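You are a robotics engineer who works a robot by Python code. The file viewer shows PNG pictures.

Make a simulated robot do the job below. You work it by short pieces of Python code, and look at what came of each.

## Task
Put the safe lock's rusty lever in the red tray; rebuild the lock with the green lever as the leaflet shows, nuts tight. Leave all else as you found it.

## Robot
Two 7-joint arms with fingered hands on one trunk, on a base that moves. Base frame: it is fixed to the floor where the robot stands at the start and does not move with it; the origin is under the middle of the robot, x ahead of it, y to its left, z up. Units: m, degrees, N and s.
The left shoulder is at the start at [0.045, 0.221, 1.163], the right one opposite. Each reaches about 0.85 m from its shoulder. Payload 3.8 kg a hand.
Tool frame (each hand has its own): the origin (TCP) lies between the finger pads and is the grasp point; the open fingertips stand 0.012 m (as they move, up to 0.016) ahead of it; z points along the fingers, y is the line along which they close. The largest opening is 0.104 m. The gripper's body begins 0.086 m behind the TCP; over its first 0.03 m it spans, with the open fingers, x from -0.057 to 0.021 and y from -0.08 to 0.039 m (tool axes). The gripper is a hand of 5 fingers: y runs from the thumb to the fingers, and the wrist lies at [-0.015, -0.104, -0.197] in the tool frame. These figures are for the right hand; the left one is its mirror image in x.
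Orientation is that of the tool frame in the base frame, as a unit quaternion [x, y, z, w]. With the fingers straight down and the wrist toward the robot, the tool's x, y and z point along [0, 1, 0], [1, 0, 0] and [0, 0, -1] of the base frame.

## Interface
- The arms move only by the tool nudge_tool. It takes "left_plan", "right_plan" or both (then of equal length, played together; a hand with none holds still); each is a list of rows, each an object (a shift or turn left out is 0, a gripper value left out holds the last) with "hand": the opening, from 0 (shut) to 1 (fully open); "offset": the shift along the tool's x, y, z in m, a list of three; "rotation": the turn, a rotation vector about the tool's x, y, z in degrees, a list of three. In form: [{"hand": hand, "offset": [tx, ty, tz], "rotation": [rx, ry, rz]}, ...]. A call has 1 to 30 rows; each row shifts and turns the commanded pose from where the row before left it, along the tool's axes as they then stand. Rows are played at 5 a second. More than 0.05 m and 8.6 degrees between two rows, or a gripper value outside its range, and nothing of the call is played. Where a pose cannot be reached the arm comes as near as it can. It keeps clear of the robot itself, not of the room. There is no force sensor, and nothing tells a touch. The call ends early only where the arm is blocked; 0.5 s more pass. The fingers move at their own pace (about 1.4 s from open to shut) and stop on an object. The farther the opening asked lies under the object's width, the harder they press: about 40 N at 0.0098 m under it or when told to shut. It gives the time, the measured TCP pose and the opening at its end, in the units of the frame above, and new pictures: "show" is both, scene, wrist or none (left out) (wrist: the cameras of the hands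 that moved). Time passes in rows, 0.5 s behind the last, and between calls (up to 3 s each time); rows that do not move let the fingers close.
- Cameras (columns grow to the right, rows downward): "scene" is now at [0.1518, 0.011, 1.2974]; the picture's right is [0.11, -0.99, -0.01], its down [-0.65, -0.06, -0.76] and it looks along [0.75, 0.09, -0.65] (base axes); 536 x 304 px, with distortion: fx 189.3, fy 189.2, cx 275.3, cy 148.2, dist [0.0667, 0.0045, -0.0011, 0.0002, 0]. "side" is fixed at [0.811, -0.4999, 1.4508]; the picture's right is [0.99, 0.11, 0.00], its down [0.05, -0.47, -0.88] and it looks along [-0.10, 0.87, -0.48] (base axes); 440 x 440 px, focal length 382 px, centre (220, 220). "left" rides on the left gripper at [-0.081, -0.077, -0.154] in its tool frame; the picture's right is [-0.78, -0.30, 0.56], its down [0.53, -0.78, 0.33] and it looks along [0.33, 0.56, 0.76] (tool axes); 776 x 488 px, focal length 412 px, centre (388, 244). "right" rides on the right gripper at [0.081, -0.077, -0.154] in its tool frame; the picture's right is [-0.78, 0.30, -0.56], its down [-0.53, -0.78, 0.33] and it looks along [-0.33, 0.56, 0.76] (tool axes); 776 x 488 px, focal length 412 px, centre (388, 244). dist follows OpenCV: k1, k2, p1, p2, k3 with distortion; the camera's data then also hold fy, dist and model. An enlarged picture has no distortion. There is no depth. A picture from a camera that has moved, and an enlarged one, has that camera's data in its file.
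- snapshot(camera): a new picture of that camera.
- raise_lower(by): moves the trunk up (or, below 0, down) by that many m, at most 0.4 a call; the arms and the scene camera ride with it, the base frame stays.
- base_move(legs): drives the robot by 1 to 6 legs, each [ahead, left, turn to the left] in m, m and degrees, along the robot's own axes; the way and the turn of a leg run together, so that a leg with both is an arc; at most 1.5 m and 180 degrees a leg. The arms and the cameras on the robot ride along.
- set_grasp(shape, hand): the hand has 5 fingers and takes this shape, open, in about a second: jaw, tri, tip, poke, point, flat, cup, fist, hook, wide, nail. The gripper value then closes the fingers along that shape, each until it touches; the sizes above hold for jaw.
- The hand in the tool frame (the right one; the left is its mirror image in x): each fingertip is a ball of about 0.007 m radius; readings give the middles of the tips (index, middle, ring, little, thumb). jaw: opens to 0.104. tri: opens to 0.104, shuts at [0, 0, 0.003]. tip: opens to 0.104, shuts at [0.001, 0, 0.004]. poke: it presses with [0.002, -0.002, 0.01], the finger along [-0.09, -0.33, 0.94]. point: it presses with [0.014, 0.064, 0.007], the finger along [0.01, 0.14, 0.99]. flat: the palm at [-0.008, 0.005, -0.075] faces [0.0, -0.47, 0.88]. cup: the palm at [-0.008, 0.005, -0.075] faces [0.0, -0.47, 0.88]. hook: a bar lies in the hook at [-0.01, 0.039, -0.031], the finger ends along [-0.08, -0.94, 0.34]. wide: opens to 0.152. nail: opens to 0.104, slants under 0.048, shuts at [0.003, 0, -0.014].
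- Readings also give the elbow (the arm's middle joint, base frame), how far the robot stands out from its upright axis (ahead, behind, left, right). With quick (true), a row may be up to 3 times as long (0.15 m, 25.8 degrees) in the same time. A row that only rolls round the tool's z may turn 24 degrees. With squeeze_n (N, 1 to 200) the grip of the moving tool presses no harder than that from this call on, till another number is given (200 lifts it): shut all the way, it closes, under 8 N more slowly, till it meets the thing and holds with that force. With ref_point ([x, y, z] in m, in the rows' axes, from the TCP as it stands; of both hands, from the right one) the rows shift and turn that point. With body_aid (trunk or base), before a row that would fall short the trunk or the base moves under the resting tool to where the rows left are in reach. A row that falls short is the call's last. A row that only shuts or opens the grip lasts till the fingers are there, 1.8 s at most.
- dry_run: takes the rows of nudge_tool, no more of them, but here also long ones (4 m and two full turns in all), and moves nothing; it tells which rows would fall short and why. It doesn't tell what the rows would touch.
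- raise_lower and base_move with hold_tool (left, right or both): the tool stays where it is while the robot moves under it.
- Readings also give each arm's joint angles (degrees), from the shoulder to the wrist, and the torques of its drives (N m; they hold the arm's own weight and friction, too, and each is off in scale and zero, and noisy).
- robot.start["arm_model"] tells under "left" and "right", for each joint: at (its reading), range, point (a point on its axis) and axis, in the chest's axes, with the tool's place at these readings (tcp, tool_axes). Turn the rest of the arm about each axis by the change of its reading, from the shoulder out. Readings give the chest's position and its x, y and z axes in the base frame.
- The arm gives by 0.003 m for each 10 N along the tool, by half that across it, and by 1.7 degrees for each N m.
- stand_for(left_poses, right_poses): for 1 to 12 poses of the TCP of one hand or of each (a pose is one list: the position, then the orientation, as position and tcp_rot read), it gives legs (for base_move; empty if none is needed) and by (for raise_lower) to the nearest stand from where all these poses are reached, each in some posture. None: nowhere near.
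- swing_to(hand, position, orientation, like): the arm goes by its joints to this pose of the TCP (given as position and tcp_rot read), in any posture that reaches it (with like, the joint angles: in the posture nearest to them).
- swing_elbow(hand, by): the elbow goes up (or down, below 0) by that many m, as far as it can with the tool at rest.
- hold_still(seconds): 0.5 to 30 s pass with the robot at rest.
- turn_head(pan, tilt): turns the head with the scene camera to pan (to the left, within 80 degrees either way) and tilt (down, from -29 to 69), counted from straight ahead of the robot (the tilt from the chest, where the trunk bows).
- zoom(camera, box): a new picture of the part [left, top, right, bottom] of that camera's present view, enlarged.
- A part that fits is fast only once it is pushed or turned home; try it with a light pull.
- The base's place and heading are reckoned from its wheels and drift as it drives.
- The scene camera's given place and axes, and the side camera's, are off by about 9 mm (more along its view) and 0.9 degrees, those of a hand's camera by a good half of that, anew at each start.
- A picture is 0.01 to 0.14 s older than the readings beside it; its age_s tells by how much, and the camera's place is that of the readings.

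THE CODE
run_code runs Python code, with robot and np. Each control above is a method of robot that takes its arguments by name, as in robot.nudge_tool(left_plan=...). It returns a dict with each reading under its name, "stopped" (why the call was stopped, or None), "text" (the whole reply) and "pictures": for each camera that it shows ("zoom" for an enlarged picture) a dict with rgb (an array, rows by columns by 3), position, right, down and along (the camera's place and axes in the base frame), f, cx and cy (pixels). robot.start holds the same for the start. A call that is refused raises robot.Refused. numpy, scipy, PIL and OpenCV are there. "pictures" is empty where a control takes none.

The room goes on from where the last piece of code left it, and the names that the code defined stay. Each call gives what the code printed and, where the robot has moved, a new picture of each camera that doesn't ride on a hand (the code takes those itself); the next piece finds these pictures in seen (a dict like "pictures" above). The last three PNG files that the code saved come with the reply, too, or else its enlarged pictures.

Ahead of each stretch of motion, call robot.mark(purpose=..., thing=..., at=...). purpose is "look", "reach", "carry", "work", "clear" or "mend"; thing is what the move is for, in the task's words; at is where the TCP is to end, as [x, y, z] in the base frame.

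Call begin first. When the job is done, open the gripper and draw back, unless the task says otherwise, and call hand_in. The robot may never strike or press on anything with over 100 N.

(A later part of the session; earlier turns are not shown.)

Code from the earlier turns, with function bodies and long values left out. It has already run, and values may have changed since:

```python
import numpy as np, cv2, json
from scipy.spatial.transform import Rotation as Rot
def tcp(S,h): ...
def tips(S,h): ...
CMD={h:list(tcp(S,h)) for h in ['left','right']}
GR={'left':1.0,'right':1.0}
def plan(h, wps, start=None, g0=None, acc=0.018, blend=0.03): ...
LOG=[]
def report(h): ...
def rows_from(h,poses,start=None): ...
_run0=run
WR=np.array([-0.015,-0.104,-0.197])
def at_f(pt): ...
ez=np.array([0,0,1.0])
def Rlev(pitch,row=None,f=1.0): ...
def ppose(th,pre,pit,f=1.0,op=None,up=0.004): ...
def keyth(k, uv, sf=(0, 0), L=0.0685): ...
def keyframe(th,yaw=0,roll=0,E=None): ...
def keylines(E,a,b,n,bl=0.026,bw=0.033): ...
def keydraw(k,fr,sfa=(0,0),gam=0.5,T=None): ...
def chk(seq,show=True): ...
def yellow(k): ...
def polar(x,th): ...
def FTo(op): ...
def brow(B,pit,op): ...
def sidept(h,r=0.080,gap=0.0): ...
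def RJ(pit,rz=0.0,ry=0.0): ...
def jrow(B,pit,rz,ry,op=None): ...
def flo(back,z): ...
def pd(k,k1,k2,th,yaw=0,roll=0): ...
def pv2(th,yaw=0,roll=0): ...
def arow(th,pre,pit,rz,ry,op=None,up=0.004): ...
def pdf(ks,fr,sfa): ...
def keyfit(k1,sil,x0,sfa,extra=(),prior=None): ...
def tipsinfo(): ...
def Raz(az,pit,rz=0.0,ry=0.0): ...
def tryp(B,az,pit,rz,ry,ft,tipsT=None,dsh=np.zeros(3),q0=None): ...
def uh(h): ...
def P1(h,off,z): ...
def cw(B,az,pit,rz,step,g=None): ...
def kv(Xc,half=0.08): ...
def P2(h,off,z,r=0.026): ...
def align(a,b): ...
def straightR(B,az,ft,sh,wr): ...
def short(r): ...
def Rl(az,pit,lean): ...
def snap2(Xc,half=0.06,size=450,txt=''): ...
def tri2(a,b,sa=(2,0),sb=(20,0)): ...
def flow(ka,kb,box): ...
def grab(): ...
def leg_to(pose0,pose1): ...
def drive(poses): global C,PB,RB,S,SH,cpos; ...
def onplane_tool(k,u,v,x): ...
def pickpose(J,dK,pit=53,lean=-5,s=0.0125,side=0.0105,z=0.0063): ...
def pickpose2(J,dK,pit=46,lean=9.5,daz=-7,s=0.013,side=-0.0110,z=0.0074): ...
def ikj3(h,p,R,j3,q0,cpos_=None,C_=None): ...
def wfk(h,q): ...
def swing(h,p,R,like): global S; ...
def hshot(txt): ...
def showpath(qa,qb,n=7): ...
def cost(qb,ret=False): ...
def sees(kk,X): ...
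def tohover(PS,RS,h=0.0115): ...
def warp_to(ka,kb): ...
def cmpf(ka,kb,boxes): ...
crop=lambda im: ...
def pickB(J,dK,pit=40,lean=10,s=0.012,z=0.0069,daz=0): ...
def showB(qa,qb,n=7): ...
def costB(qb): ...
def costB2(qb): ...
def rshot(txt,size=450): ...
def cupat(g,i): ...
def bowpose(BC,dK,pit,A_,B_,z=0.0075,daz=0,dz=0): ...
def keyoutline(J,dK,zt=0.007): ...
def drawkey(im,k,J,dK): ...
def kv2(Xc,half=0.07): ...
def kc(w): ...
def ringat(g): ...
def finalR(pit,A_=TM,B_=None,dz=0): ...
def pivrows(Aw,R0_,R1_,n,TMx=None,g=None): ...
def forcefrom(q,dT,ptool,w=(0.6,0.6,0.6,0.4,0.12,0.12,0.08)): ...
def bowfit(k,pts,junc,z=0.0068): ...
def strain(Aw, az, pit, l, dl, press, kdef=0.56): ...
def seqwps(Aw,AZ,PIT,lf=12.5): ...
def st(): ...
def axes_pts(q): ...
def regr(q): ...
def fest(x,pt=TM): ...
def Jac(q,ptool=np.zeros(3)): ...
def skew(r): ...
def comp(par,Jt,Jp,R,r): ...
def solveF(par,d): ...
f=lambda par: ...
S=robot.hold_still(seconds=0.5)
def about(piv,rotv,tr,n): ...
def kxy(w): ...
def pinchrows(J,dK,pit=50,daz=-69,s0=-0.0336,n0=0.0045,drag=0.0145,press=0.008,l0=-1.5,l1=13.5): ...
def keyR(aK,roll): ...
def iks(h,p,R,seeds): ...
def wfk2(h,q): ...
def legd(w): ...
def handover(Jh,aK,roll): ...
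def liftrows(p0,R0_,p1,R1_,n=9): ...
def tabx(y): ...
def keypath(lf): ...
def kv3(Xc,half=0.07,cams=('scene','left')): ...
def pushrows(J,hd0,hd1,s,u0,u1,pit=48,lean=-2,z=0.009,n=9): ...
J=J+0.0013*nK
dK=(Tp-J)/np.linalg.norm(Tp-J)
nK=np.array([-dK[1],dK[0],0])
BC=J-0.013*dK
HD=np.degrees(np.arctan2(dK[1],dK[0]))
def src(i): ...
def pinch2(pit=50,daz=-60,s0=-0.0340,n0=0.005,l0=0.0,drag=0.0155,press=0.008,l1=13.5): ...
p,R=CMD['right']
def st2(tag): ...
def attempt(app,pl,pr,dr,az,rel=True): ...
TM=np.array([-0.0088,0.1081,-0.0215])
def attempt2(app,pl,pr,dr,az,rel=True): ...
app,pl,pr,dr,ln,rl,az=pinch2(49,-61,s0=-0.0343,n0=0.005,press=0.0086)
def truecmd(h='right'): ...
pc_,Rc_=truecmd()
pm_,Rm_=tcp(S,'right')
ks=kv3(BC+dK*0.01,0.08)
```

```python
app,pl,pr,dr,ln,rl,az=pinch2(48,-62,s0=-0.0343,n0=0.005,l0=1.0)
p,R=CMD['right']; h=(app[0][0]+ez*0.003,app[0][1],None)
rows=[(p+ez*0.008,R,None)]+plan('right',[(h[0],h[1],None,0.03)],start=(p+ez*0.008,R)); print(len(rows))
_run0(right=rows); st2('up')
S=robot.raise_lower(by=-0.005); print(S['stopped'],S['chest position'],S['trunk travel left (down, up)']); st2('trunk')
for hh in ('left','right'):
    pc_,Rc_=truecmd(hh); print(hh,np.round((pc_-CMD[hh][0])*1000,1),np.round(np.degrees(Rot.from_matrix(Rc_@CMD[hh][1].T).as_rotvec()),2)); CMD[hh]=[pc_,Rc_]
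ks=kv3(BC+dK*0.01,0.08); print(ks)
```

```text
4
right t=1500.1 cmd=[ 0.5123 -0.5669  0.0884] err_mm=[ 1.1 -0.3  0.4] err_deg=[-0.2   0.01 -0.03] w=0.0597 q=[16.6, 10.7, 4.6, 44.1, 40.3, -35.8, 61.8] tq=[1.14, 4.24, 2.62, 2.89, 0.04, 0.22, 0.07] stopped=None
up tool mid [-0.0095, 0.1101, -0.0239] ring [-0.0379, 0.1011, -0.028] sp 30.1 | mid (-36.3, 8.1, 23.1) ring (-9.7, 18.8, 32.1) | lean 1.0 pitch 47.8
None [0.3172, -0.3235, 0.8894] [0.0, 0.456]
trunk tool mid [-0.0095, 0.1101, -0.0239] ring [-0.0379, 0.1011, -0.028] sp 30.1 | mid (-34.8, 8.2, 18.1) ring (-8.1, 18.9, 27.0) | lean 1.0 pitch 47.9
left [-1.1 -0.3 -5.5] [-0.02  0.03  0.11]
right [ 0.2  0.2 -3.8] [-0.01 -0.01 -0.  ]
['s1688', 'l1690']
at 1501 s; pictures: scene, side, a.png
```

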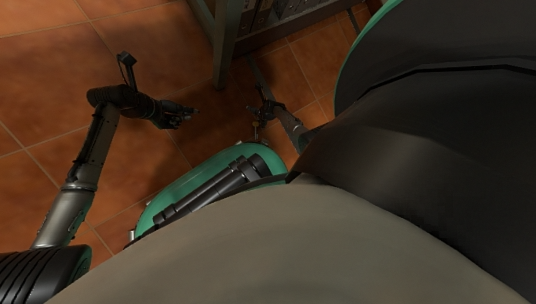

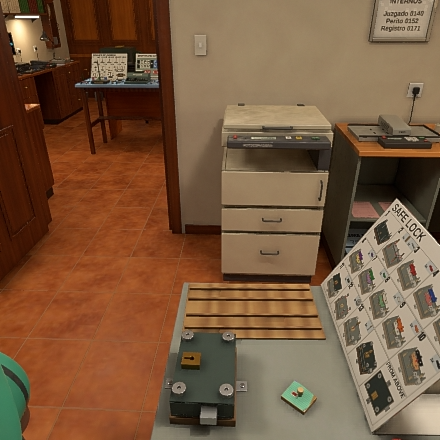

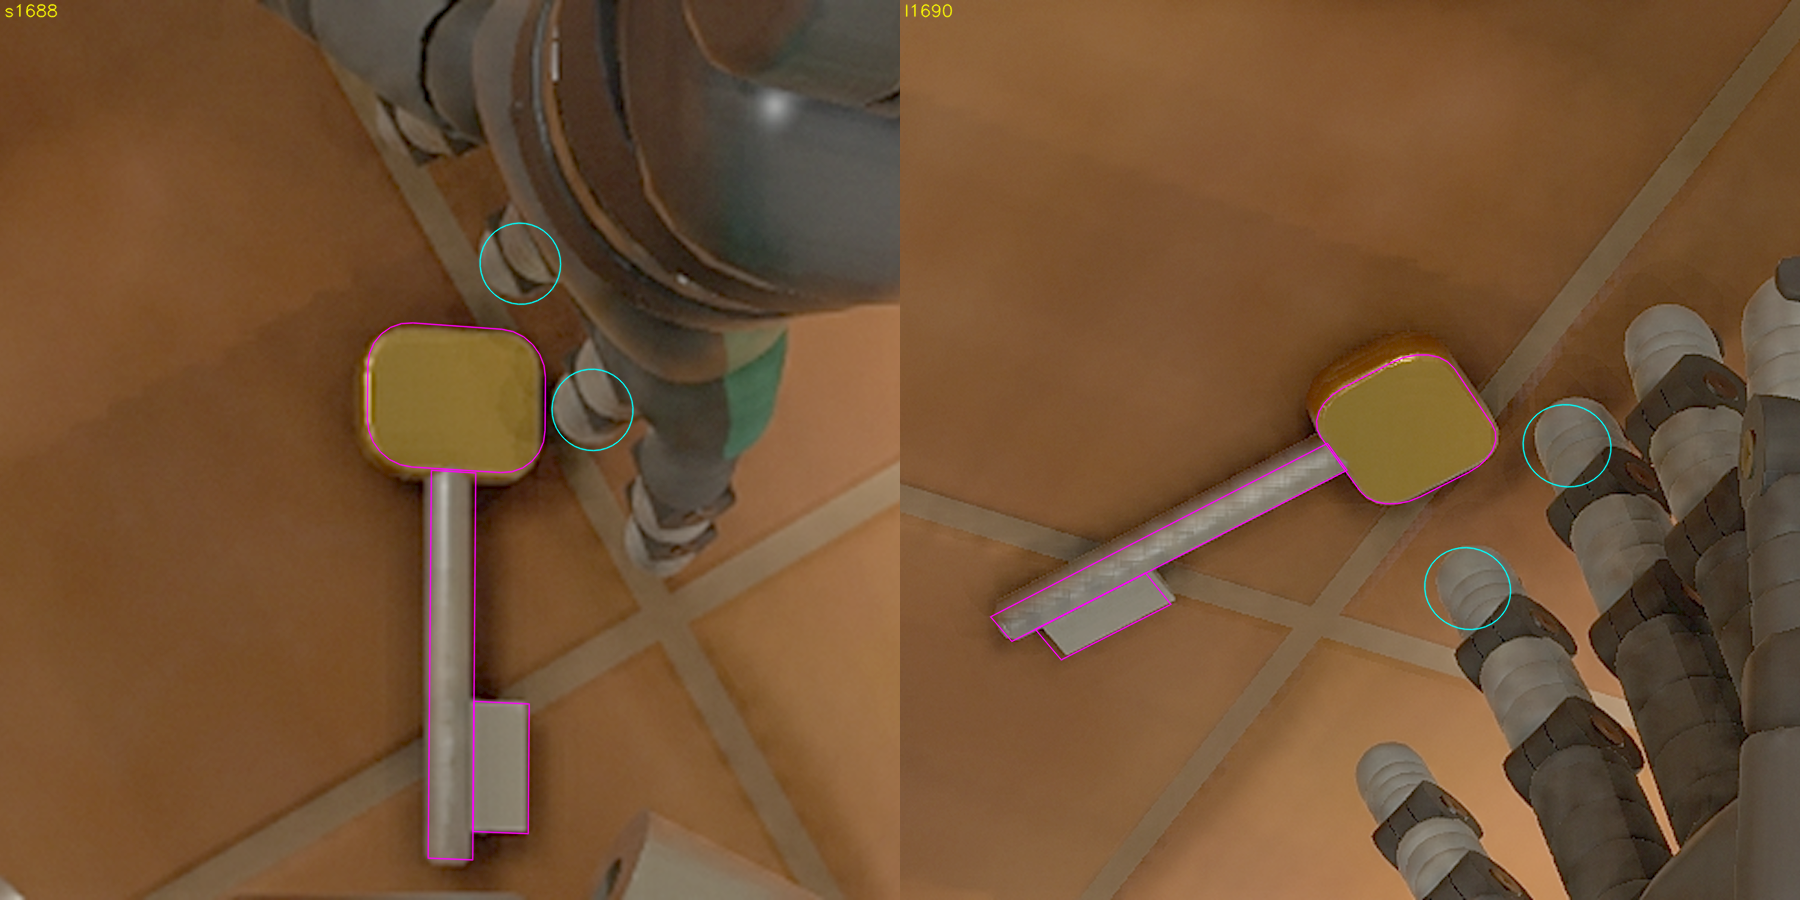

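```python
for i in range(len(LOG)-48,len(LOG)-22):
    x=LOG[i]
    if x[0]!='right': continue
    R=x[2]; print(i,np.round(x[1],4),'pit',round(np.degrees(np.arctan2(-R[2,1],-R[2,2]))),'lean',round(np.degrees(np.arcsin(R[2,0]))),'az',round(np.degrees(np.arctan2(R[1,0],R[0,0]))+90),np.round(x[3],1),np.round(x[4],1),x[5],fest(x)[1])
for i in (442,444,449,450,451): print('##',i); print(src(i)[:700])
import os; print([f for f in os.listdir('.')][:40])
```

```text
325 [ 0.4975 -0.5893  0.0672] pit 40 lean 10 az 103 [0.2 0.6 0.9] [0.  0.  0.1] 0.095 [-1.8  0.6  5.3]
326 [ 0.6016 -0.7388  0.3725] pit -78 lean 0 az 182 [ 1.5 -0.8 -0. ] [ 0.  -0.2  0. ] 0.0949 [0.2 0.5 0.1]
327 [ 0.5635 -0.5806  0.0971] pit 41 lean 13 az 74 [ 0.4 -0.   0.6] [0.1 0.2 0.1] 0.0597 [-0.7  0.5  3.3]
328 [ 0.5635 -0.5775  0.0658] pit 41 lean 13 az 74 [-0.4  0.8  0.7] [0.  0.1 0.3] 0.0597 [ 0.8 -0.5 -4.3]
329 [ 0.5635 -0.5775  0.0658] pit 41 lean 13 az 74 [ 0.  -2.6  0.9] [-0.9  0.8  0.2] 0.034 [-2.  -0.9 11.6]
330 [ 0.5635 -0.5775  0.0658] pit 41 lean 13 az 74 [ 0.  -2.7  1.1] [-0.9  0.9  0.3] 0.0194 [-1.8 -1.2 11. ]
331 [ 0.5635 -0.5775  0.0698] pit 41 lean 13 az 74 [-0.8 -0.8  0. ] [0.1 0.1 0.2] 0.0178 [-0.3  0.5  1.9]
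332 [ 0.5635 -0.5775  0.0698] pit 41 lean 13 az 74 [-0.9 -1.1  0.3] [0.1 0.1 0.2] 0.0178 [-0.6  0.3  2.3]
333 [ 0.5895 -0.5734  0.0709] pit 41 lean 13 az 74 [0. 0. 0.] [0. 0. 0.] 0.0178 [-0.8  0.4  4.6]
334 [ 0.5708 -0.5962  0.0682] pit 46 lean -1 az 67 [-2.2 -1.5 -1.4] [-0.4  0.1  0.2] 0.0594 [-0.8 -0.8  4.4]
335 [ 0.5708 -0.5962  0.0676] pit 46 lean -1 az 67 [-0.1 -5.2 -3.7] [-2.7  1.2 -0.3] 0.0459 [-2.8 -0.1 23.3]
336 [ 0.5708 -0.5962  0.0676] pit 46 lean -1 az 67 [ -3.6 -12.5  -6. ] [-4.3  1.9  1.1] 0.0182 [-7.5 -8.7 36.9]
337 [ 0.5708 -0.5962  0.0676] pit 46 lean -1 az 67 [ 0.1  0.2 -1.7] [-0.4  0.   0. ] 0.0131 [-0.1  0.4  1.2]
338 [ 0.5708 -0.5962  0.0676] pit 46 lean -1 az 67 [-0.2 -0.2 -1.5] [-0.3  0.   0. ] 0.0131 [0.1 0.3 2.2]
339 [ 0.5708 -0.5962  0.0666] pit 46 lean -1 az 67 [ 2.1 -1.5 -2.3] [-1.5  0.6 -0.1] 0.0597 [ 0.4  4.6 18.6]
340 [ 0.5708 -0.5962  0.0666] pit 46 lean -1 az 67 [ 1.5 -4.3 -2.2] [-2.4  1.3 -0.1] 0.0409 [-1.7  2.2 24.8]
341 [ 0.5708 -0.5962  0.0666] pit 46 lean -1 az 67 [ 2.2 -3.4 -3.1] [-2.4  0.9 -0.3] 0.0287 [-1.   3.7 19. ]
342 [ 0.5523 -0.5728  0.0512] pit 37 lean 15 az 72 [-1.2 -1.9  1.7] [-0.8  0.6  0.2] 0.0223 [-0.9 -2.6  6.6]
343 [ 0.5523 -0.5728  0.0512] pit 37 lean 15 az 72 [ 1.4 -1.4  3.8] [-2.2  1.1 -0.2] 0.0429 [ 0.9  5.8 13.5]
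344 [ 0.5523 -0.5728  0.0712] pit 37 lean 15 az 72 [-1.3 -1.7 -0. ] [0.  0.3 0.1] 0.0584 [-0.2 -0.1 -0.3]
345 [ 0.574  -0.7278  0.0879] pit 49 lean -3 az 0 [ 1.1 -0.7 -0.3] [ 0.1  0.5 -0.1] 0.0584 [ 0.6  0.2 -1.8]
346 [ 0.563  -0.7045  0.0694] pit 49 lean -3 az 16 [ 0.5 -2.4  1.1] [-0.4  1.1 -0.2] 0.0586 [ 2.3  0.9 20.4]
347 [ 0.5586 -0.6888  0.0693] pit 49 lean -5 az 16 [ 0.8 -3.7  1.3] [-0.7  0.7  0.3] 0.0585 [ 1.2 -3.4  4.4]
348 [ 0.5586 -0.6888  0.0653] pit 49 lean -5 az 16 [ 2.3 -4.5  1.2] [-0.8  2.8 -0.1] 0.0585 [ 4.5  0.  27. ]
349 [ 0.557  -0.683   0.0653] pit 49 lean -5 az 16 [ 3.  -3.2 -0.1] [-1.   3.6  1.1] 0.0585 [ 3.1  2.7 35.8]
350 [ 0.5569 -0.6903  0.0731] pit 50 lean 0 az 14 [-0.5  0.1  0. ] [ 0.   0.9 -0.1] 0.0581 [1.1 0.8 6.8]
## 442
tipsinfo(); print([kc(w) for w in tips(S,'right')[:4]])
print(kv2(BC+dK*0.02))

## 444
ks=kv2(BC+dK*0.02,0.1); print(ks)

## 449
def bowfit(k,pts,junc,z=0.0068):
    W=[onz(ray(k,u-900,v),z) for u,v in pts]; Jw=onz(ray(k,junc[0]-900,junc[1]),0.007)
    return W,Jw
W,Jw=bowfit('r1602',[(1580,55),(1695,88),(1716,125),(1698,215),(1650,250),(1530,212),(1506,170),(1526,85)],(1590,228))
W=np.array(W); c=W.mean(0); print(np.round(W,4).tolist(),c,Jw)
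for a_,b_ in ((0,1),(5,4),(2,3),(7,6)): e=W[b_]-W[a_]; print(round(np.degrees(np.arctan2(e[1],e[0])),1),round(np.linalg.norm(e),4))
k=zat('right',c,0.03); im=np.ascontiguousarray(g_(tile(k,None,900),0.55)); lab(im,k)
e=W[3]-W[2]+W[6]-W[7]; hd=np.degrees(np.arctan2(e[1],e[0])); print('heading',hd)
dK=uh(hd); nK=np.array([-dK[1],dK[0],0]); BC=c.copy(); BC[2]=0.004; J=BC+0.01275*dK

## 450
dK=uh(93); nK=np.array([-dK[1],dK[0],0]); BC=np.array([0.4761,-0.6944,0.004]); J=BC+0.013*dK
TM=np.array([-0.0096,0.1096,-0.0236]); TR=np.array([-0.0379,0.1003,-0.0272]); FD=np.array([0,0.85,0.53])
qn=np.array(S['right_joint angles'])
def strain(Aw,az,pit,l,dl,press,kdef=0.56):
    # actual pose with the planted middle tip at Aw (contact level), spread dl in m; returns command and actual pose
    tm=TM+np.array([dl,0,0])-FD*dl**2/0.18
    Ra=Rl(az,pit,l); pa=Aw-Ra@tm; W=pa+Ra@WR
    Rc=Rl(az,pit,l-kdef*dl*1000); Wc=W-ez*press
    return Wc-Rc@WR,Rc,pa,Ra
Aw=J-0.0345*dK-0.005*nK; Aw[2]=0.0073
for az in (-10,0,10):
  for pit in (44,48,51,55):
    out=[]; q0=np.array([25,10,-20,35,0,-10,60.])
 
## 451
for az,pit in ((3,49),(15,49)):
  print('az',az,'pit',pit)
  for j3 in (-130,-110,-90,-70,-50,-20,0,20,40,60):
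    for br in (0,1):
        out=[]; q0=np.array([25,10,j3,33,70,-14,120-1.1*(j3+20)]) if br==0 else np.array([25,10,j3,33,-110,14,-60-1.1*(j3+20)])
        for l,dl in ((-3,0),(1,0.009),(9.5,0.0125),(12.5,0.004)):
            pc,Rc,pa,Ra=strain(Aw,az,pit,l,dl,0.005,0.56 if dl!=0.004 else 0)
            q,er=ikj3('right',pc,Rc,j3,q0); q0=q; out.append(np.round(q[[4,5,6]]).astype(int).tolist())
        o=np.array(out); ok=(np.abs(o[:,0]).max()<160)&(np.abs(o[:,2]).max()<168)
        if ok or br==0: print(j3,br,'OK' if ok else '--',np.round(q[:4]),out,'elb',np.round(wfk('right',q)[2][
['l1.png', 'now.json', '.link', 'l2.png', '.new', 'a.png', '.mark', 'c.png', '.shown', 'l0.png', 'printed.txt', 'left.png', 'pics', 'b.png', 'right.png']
at 1501 s; pictures: none, as the robot has not moved
```

```python
SH=np.array(S['chest position'])+np.array(S['chest axes']).T@np.array([0.0386,-0.221,0]); print(SH)
cpos=np.array(S['chest position']); C=np.array(S['chest axes']).T
TM=np.array([-0.0094,0.1095,-0.0233])
def flexgeo(pit,lean,g,phi,s0=-0.0336,n0=0.004,z=0.0036):
    # azimuth at which the flexed ring lies at angle phi from the key's axis, seen from the middle tip
    v=Rl(0,pit,lean)@(ringat(g)-TM); az=HD+phi-np.degrees(np.arctan2(v[1],v[0]))
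    A=J+s0*dK+n0*nK; A[2]=z; R=Rl(az,pit,lean); return A-R@TM,R,az,v
for pit,lean in ((41,13),(44,15),(44,17)):
    for g in (0.45,0.38,0.3):
        p,R,az,v=flexgeo(pit,lean,g,11); print(pit,lean,g,'az',round(az,1),'D',round(np.linalg.norm(v[:2])*1000,1),'dz',round(v[2]*1000,1),'reach',round(np.linalg.norm(p+R@WR-SH),4))
def clear_(w):
    s,n=kxy(w); return np.hypot(max(s+0.007,0,-s-0.0185),max(abs(n)-0.009,0))-0.007
for phi in (11,16,20,24):
    p,R,az,v=flexgeo(44,15,0.38,phi); print(phi,round(az),'reach',round(np.linalg.norm(p+R@WR-SH),4),[(kc(p+R@ringat(g)),round(clear_(p+R@ringat(g))*1000,1)) for g in (1,0.8,0.6,0.5,0.38)])
p0,R0=CMD['right']
for sh in ((0,0),(0,-0.015),(-0.015,-0.025),(-0.01,-0.04),(-0.025,-0.045)):
    d=-np.array([sh[0],sh[1],0]); a=flexgeo(44,15,0.38,20); b=flexgeo(44,17,0.38,11)
    rows=plan('right',[(a[0]+d+ez*0.02,a[1],None,0.04)])+[(a[0]+d+ez*0.008,a[1],None),(a[0]+d,a[1],None)]+plan('right',[(b[0]+d,b[1],None,0.02)],start=(a[0]+d,a[1]))
    r=robot.dry_run(right_plan=rows_from('right',rows)); print(sh,short(r),[round(float(np.linalg.norm(x[0]+d+x[1]@WR-SH)),4) for x in (a,b)],[np.round(ikj3('right',x[0]+d,x[1],5,[20,10,5,30,100,-25,-20])[0]).tolist() for x in (a,b)])
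```

```text
[ 0.3788 -0.5383  0.8696]
41 13 0.45 az 118.9 D 39.6 dz 2.5 reach 0.614
41 13 0.38 az 122.6 D 42.3 dz 2.7 reach 0.6149
41 13 0.3 az 126.6 D 45.8 dz 3.5 reach 0.6159
44 15 0.45 az 117.9 D 39.6 dz 2.9 reach 0.6172
44 15 0.38 az 121.6 D 42.3 dz 3.4 reach 0.6183
44 15 0.3 az 125.6 D 45.7 dz 4.4 reach 0.6196
44 17 0.45 az 117.8 D 39.6 dz 2.0 reach 0.6203
44 17 0.38 az 121.5 D 42.4 dz 2.4 reach 0.6215
44 17 0.3 az 125.4 D 45.8 dz 3.4 reach 0.6229
11 122 reach 0.6183 [((-15.5, 28.1, 5.2), np.float64(12.1)), ((-8.8, 23.0, 4.7), np.float64(7.0)), ((-2.1, 18.1, 6.1), np.float64(3.3)), ((2.4, 15.4, 6.4), np.float64(4.4)), ((7.9, 12.1, 7.0), np.float64(8.2))]
16 127 reach 0.6199 [((-17.7, 29.6, 5.2), np.float64(13.6)), ((-10.6, 25.1, 4.7), np.float64(9.1)), ((-3.5, 20.8, 6.1), np.float64(5.3)), ((1.3, 18.5, 6.4), np.float64(5.6)), ((7.0, 15.7, 7.0), np.float64(8.5))]
20 131 reach 0.6213 [((-19.5, 30.6, 5.2), np.float64(14.7)), ((-12.1, 26.7, 4.7), np.float64(10.7)), ((-4.7, 22.8, 6.1), np.float64(7.0)), ((0.2, 20.9, 6.4), np.float64(6.9)), ((6.1, 18.5, 7.0), np.float64(9.2))]
24 135 reach 0.6227 [((-21.4, 31.6, 5.2), np.float64(15.7)), ((-13.7, 28.1, 4.7), np.float64(12.1)), ((-6.1, 24.8, 6.1), np.float64(8.8)), ((-1.1, 23.2, 6.4), np.float64(8.4)), ((5.0, 21.2, 7.0), np.float64(10.1))]
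(0, 0) OK [0.6213, 0.6215] [[22.0, 13.0, 5.0, 21.0, 82.0, -28.0, -25.0], [21.0, 12.0, 5.0, 20.0, 93.0, -26.0, -27.0]]
(0, -0.015) OK [0.6181, 0.6185] [[19.0, 11.0, 5.0, 26.0, 77.0, -27.0, -19.0], [19.0, 10.0, 5.0, 26.0, 87.0, -25.0, -21.0]]
(-0.015, -0.025) OK [0.6174, 0.6178] [[20.0, 11.0, 5.0, 27.0, 72.0, -27.0, -14.0], [20.0, 10.0, 5.0, 27.0, 82.0, -24.0, -16.0]]
(-0.01, -0.04) OK [0.6143, 0.6149] [[18.0, 9.0, 5.0, 31.0, 68.0, -26.0, -10.0], [18.0, 8.0, 5.0, 30.0, 78.0, -23.0, -12.0]]
(-0.025, -0.045) OK [0.6151, 0.6155] [[20.0, 9.0, 5.0, 30.0, 66.0, -26.0, -8.0], [20.0, 8.0, 5.0, 30.0, 75.0, -23.0, -9.0]]
at 1501 s; pictures: scene, side
```

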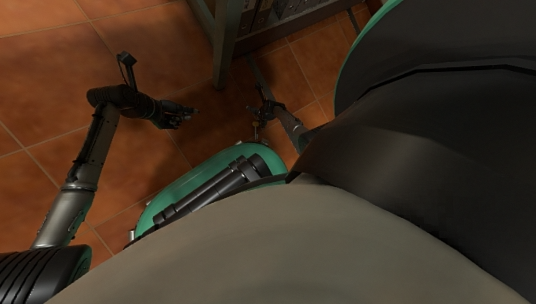

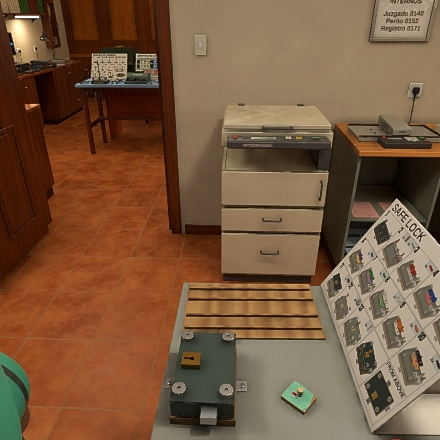

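```python
def tiprows(p1,R1,n,pt=None,zf=None,g=None):
    pt=TM if pt is None else pt; p0,R0_=CMD['right']; f0=p0+R0_@pt; f1=p1+R1@pt; rv_=Rot.from_matrix(R1@R0_.T).as_rotvec(); out=[]
    for i in range(1,n+1):
        t=i/n; t=0.7*t+0.3*(0.5-0.5*np.cos(np.pi*t)); R=Rot.from_rotvec(rv_*t).as_matrix()@R0_; out.append((f0+(f1-f0)*t-R@pt,R,g))
    return out
pA,RA,azA,v=flexgeo(40.5,13,0.38,23,s0=-0.0355,n0=0.005,z=0.0045); print(azA,v,np.linalg.norm(pA+RA@WR-SH))
rows=tiprows(pA+ez*0.011,RA,7)+[(pA+ez*0.006,RA,None),(pA+ez*0.003,RA,None)]
r=robot.dry_run(right_plan=rows_from('right',rows+[(pA-ez*0.001,RA,None)])); print(short(r)); assert short(r)=='OK'
robot.mark(purpose='mend',thing='key',at=[float(a) for a in pA])
_run0(right=rows); st2('hover'); print(fest(LOG[-1])[1])
ks=kv3(BC+dK*0.01,0.07); print(ks)
```

```text
134.71410550037075 [0.0324 0.0272 0.0024] 0.6177789178133928
OK
right t=1503.0 cmd=[ 0.434  -0.5878  0.0616] err_mm=[ 0.4  0.  -0. ] err_deg=[-0.01 -0.14 -0.18] w=0.0597 q=[16.8, 11.1, 7.0, 30.7, 68.9, -25.2, -16.1] tq=[0.16, 4.53, 2.36, 1.66, -0.08, 0.19, 0.04] stopped=None
hover tool mid [-0.0095, 0.1101, -0.0239] ring [-0.0379, 0.1011, -0.028] sp 30.1 | mid (-36.6, 5.4, 7.7) ring (-23.9, 32.5, 10.0) | lean 13.1 pitch 40.4
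[-1.5  0.4  5.3]
['s1692', 'l1694']
at 1503 s; pictures: scene, side, a.png
```

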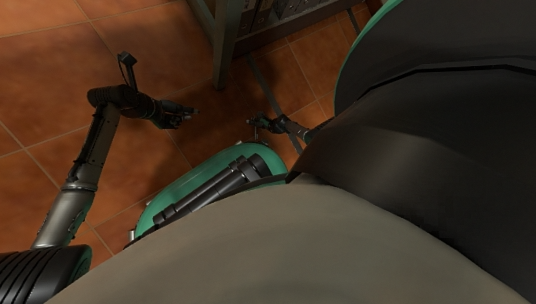

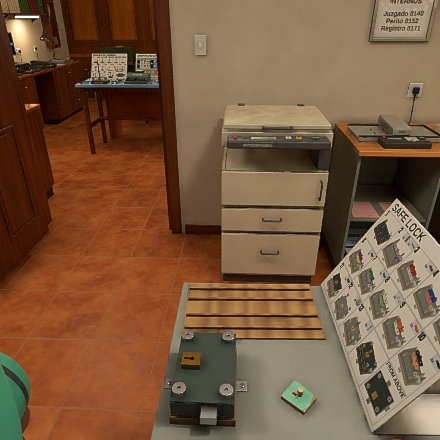

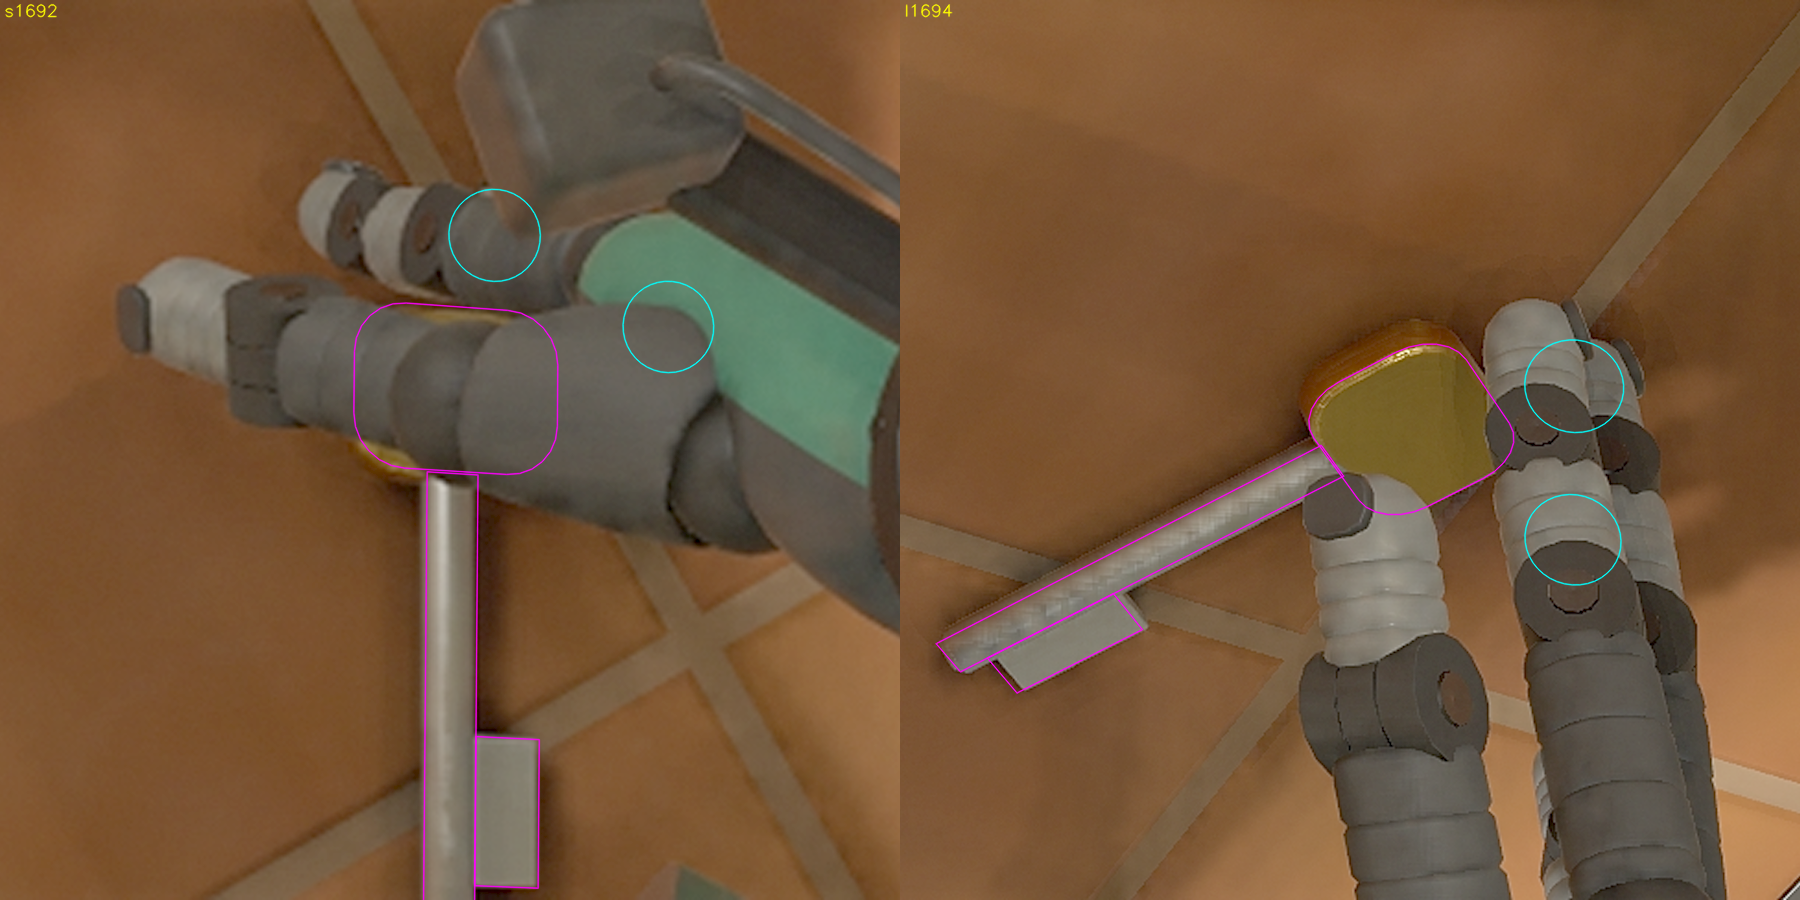

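```python
ks=kv3(BC+dK*0.005,0.05,cams=('right','left')); print(ks)
```

```text
['r1696', 'l1698']
at 1503 s; pictures: a.png
```

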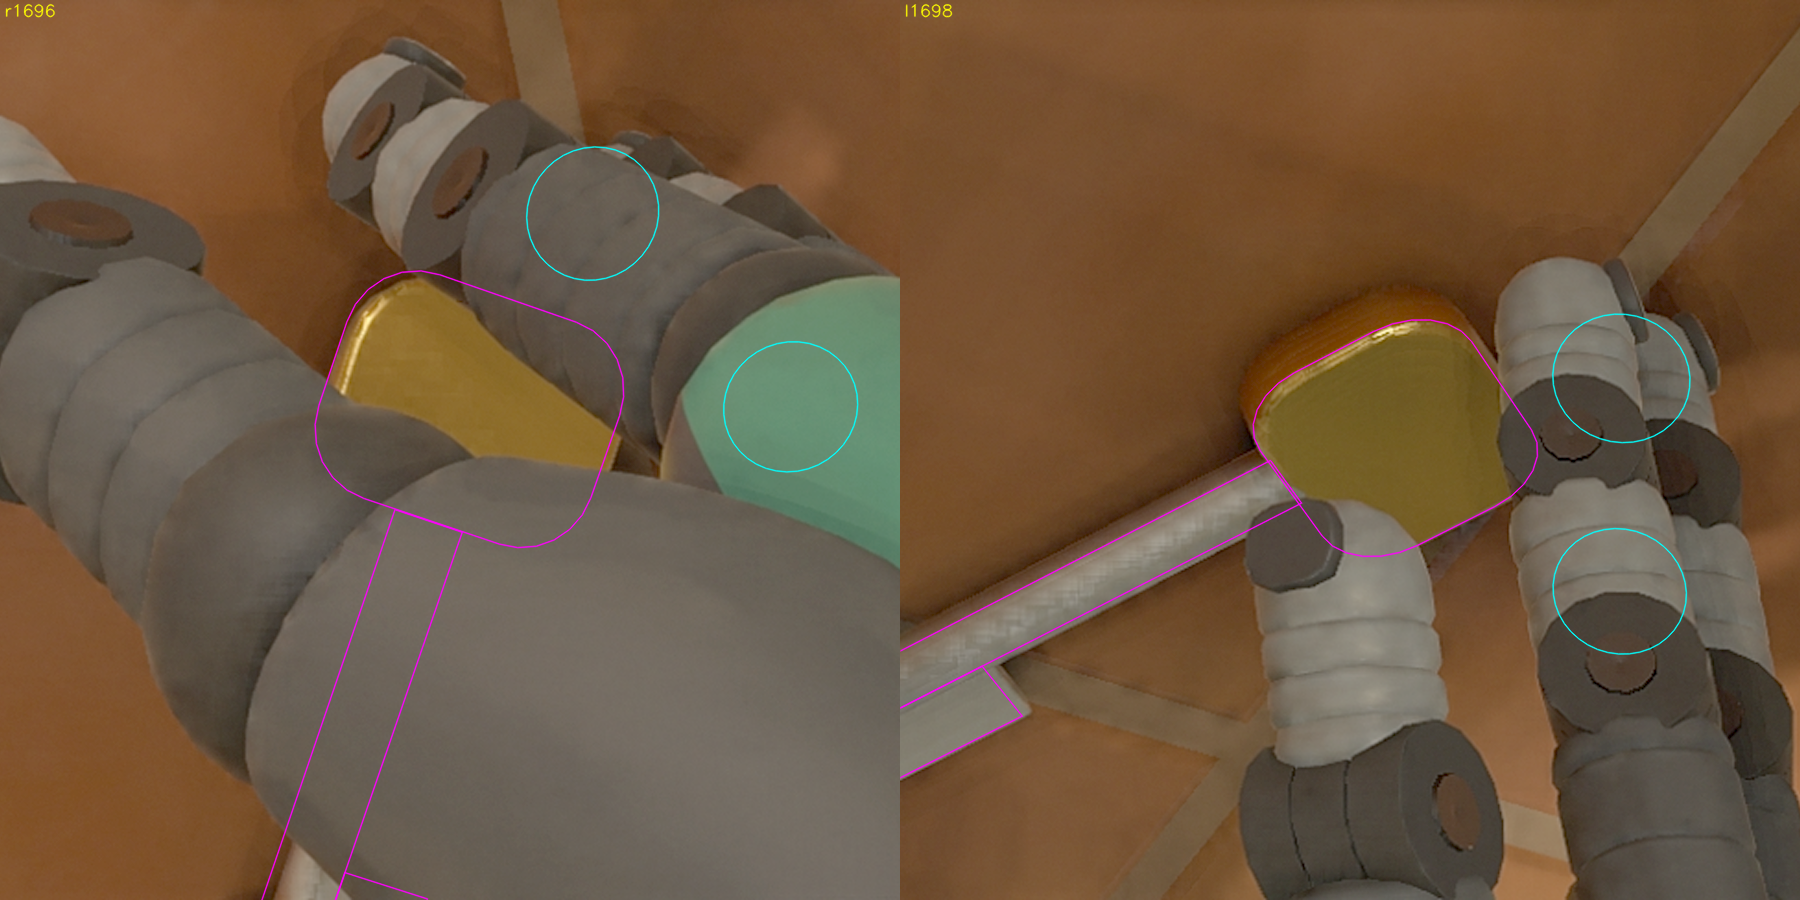

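```python
pA1=pA-ez*0.0004
_run0(right=[(pA+ez*0.001,RA,None),(pA1,RA,None)],squeeze_n=3); T=st2('touch'); print(fest(LOG[-1])[1])
_run0(right=[(pA1,RA,0.7)],squeeze_n=3); T=st2('0.7'); print(fest(LOG[-1])[1])
ks=kv3(BC+dK*0.005,0.06,cams=('scene','left')); print(ks)
```

```text
right t=1503.7 cmd=[ 0.434  -0.5878  0.0582] err_mm=[-0.3  0.   0.4] err_deg=[-0.64 -0.76 -0.37] w=0.0597 q=[18.8, 10.6, 8.5, 26.8, 71.8, -23.9, -21.6] tq=[0.33, 4.74, 2.24, 1.98, -0.09, 0.68, 0.17] stopped=None
touch tool mid [-0.0078, 0.1096, -0.024] ring [-0.0379, 0.1011, -0.028] sp 31.5 | mid (-36.9, 4.7, 7.0) ring (-23.8, 33.4, 8.4) | lean 13.1 pitch 39.5
[-3.3  2.2 11.8]
right t=1508.9 cmd=[ 0.434  -0.5878  0.0582] err_mm=[ 1.3 -2.8 -1.1] err_deg=[-1.43 -1.16 -0.28] w=0.0494 q=[18.4, 10.5, 8.5, 27.4, 71.5, -23.1, -21.2] tq=[-0.18, 2.28, 1.52, 0.61, -0.11, -0.54, 0.09] stopped=None
0.7 tool mid [-0.0083, 0.1075, -0.0206] ring [-0.0365, 0.0908, -0.0165] sp 33.0 | mid (-36.6, 5.8, 5.5) ring (-13.3, 29.1, 6.3) | lean 12.8 pitch 38.6
[-1.3 -1.4 11.3]
['s1700', 'l1702']
at 1509 s; pictures: scene, side, a.png
```

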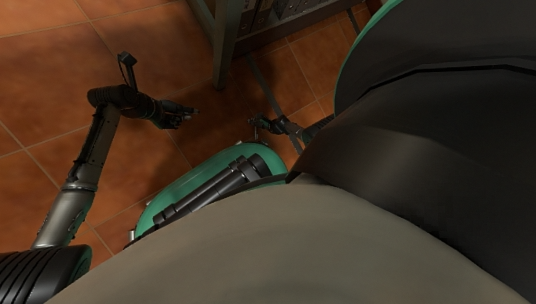

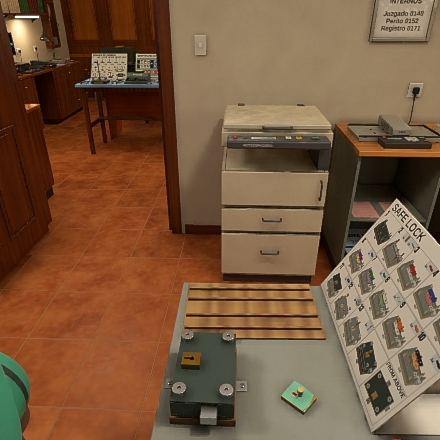

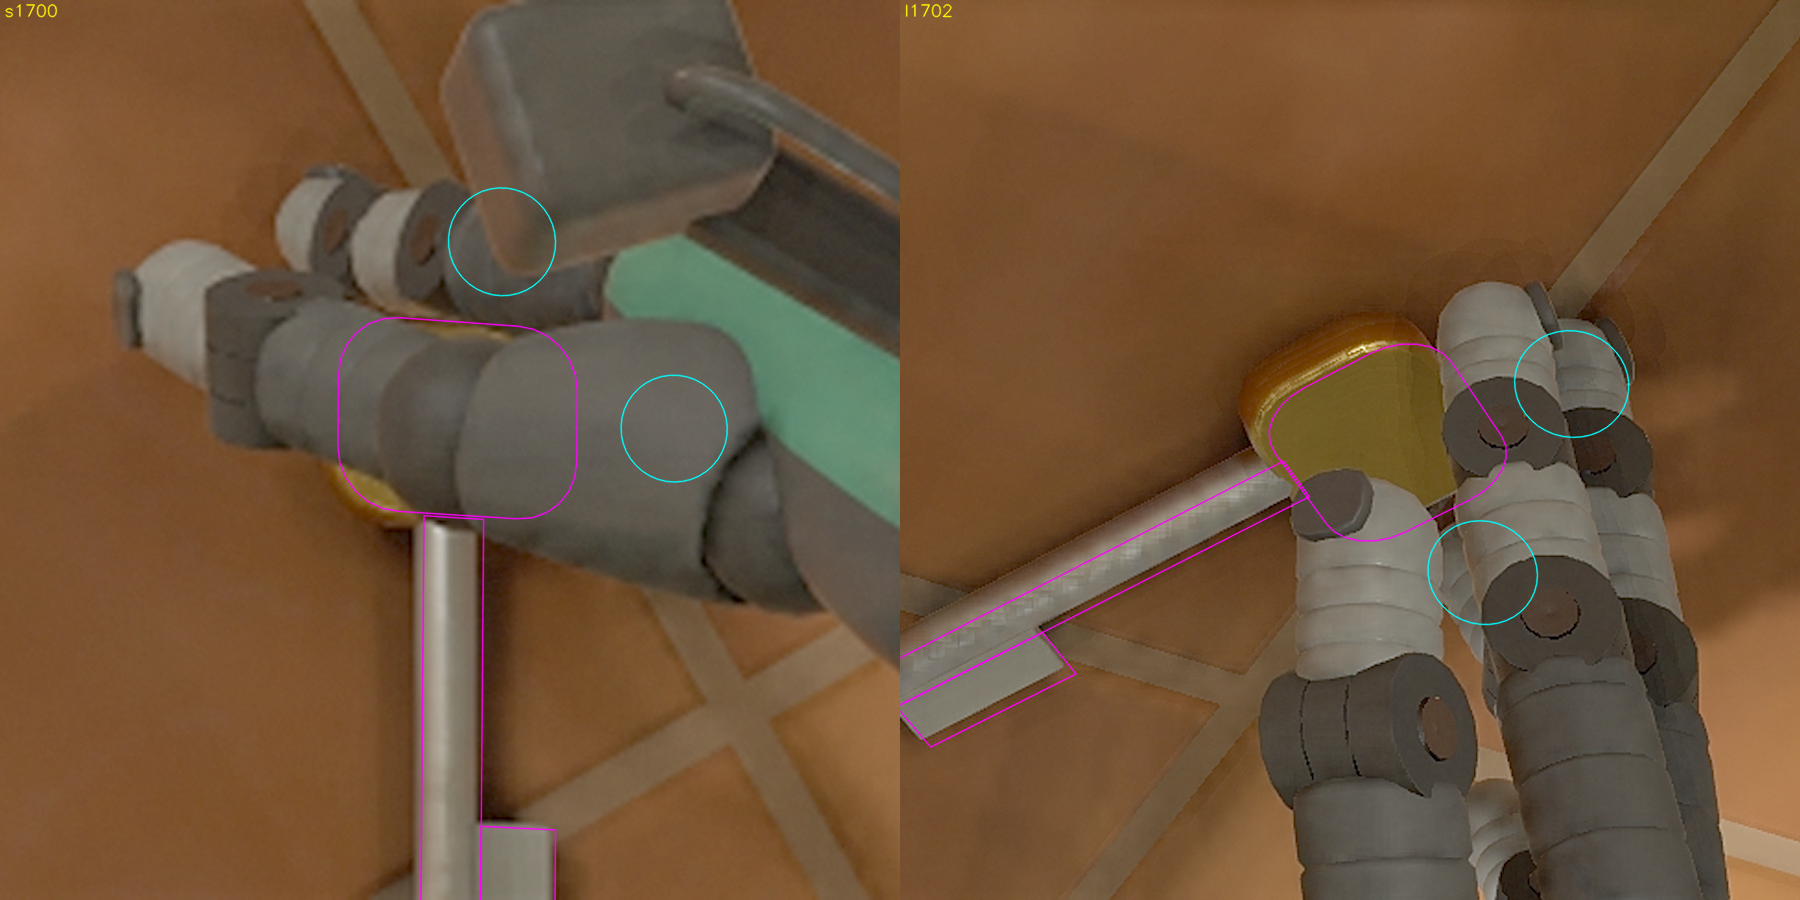

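```python
T=tips(S,'right'); u=uh(azA)
rows=about(T[1],u*np.radians(2.8),np.zeros(3),2)
_run0(right=rows,squeeze_n=3); T=st2('lean-'); print(fest(LOG[-1])[1])
p,R=CMD['right']; _run0(right=[(p,R,0.32)],squeeze_n=3); T=st2('0.32'); print(fest(LOG[-1])[1])
ks=kv3(BC+dK*0.005,0.06,cams=('right','left')); print(ks)
```

```text
right t=1512.0 cmd=[ 0.4359 -0.586   0.0583] err_mm=[ 0.1 -1.5 -0.3] err_deg=[-1.19 -1.07 -0.31] w=0.0486 q=[17.2, 11.0, 3.9, 31.4, 61.4, -22.2, -6.4] tq=[0.05, 4.0, 1.87, 1.87, -0.11, 0.08, 0.15] stopped=None
lean- tool mid [-0.0071, 0.1084, -0.0224] ring [-0.037, 0.0883, -0.0142] sp 36.9 | mid (-36.8, 4.7, 6.9) ring (-8.0, 27.8, 7.8) | lean 10.1 pitch 38.9
[-1.8  0.5  8.8]
right t=1517.2 cmd=[ 0.4359 -0.586   0.0583] err_mm=[ 0.  -1.6 -0.3] err_deg=[-1.21 -1.09  0.02] w=0.046 q=[17.1, 11.0, 3.9, 31.4, 61.4, -22.2, -6.4] tq=[0.15, 3.91, 2.28, 1.24, -0.1, -0.01, 0.12] stopped=None
0.32 tool mid [-0.0071, 0.1084, -0.0224] ring [-0.0362, 0.0779, -0.0071] sp 44.8 | mid (-37.0, 4.3, 7.0) ring (3.5, 23.4, 9.0) | lean 10.1 pitch 38.8
[-2.   0.6 10.9]
['r1704', 'l1706']
at 1518 s; pictures: scene, side, a.png
```

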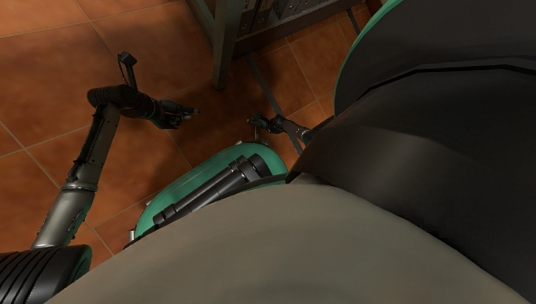

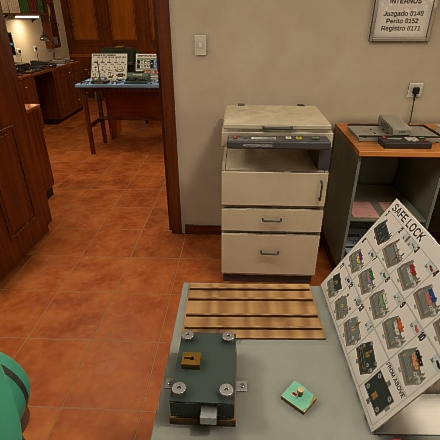

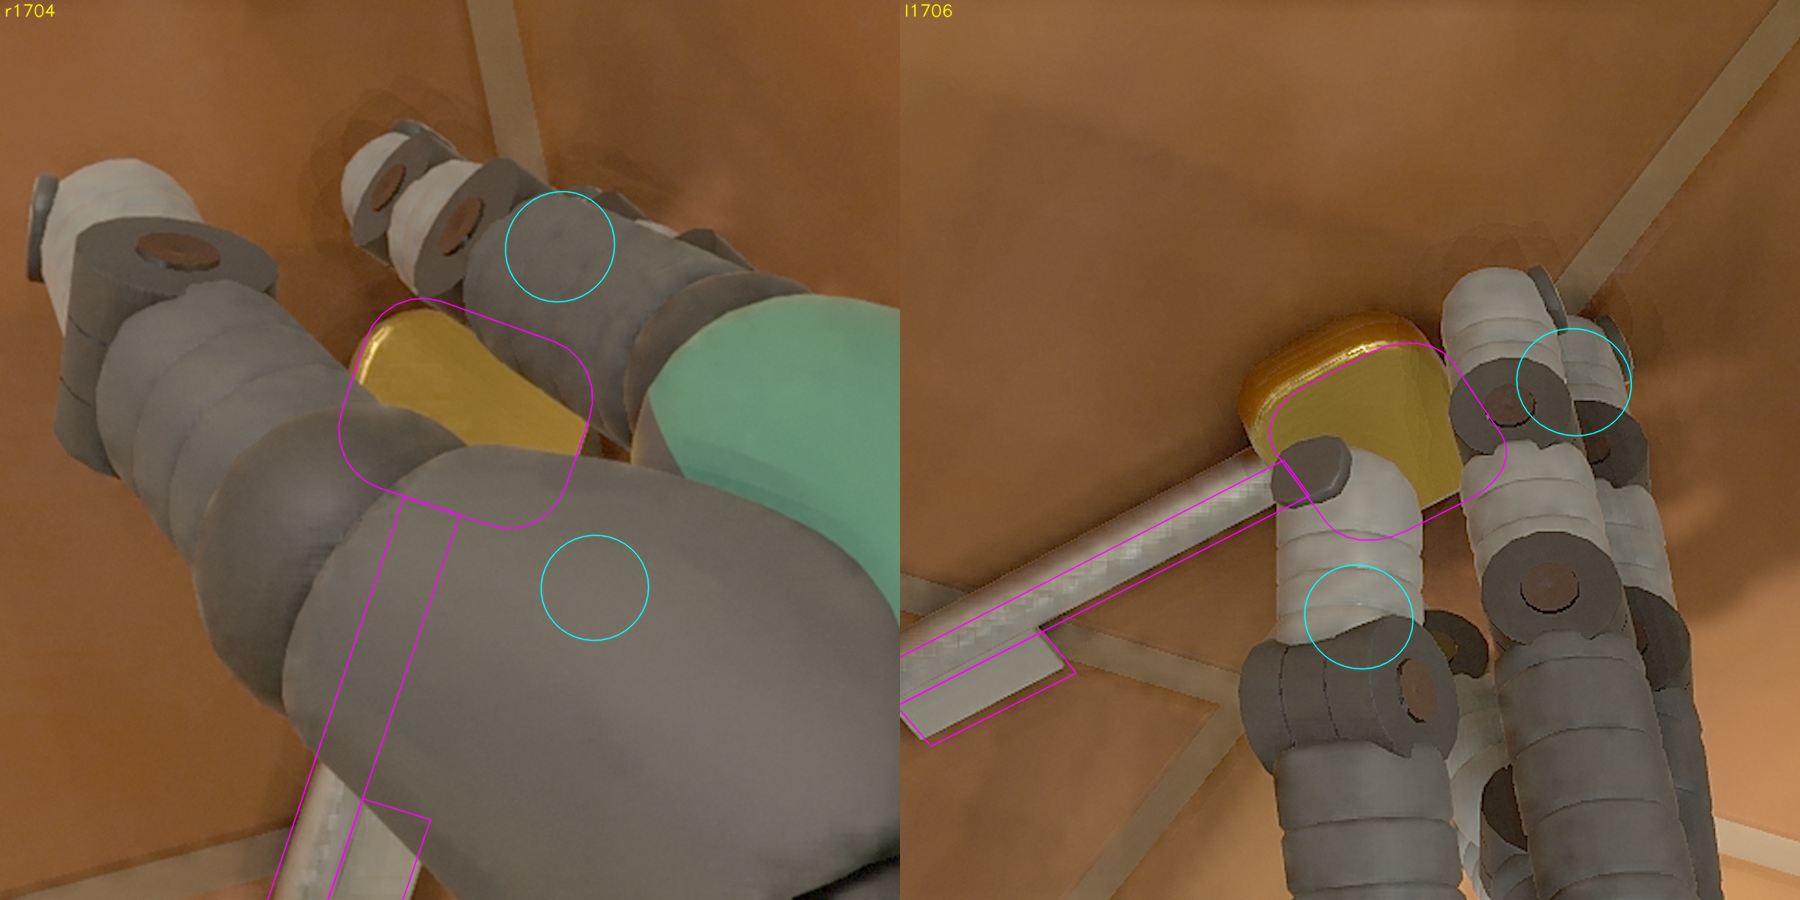

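```python
T=tips(S,'right')
rows=about(T[1],-ez*np.radians(11),0.006*dK-0.0015*nK,4)
r=robot.dry_run(right_plan=rows_from('right',rows)); print(short(r)); assert short(r)=='OK'
_run0(right=rows,squeeze_n=3); T=st2('yaw'); print(fest(LOG[-1])[1])
ks=kv3(BC+dK*0.015,0.07,cams=('scene','left')); print(ks)
```

```text
OK
right t=1520.8 cmd=[ 0.4459 -0.5696  0.0583] err_mm=[ 1.6 -2.3  0.4] err_deg=[-0.81 -0.75  0.16] w=0.0461 q=[15.6, 8.8, 5.2, 34.9, 55.3, -20.7, 8.9] tq=[-0.73, 2.5, 1.42, 0.92, 0.05, -0.82, 0.1] stopped=None
yaw tool mid [-0.0077, 0.1093, -0.0231] ring [-0.0362, 0.0779, -0.0071] sp 45.3 | mid (-33.5, 3.0, 6.6) ring (10.6, 13.1, 9.0) | lean 10.4 pitch 39.4
[-0.6 -1.3 11.5]
['s1708', 'l1710']
at 1521 s; pictures: scene, side, a.png
```

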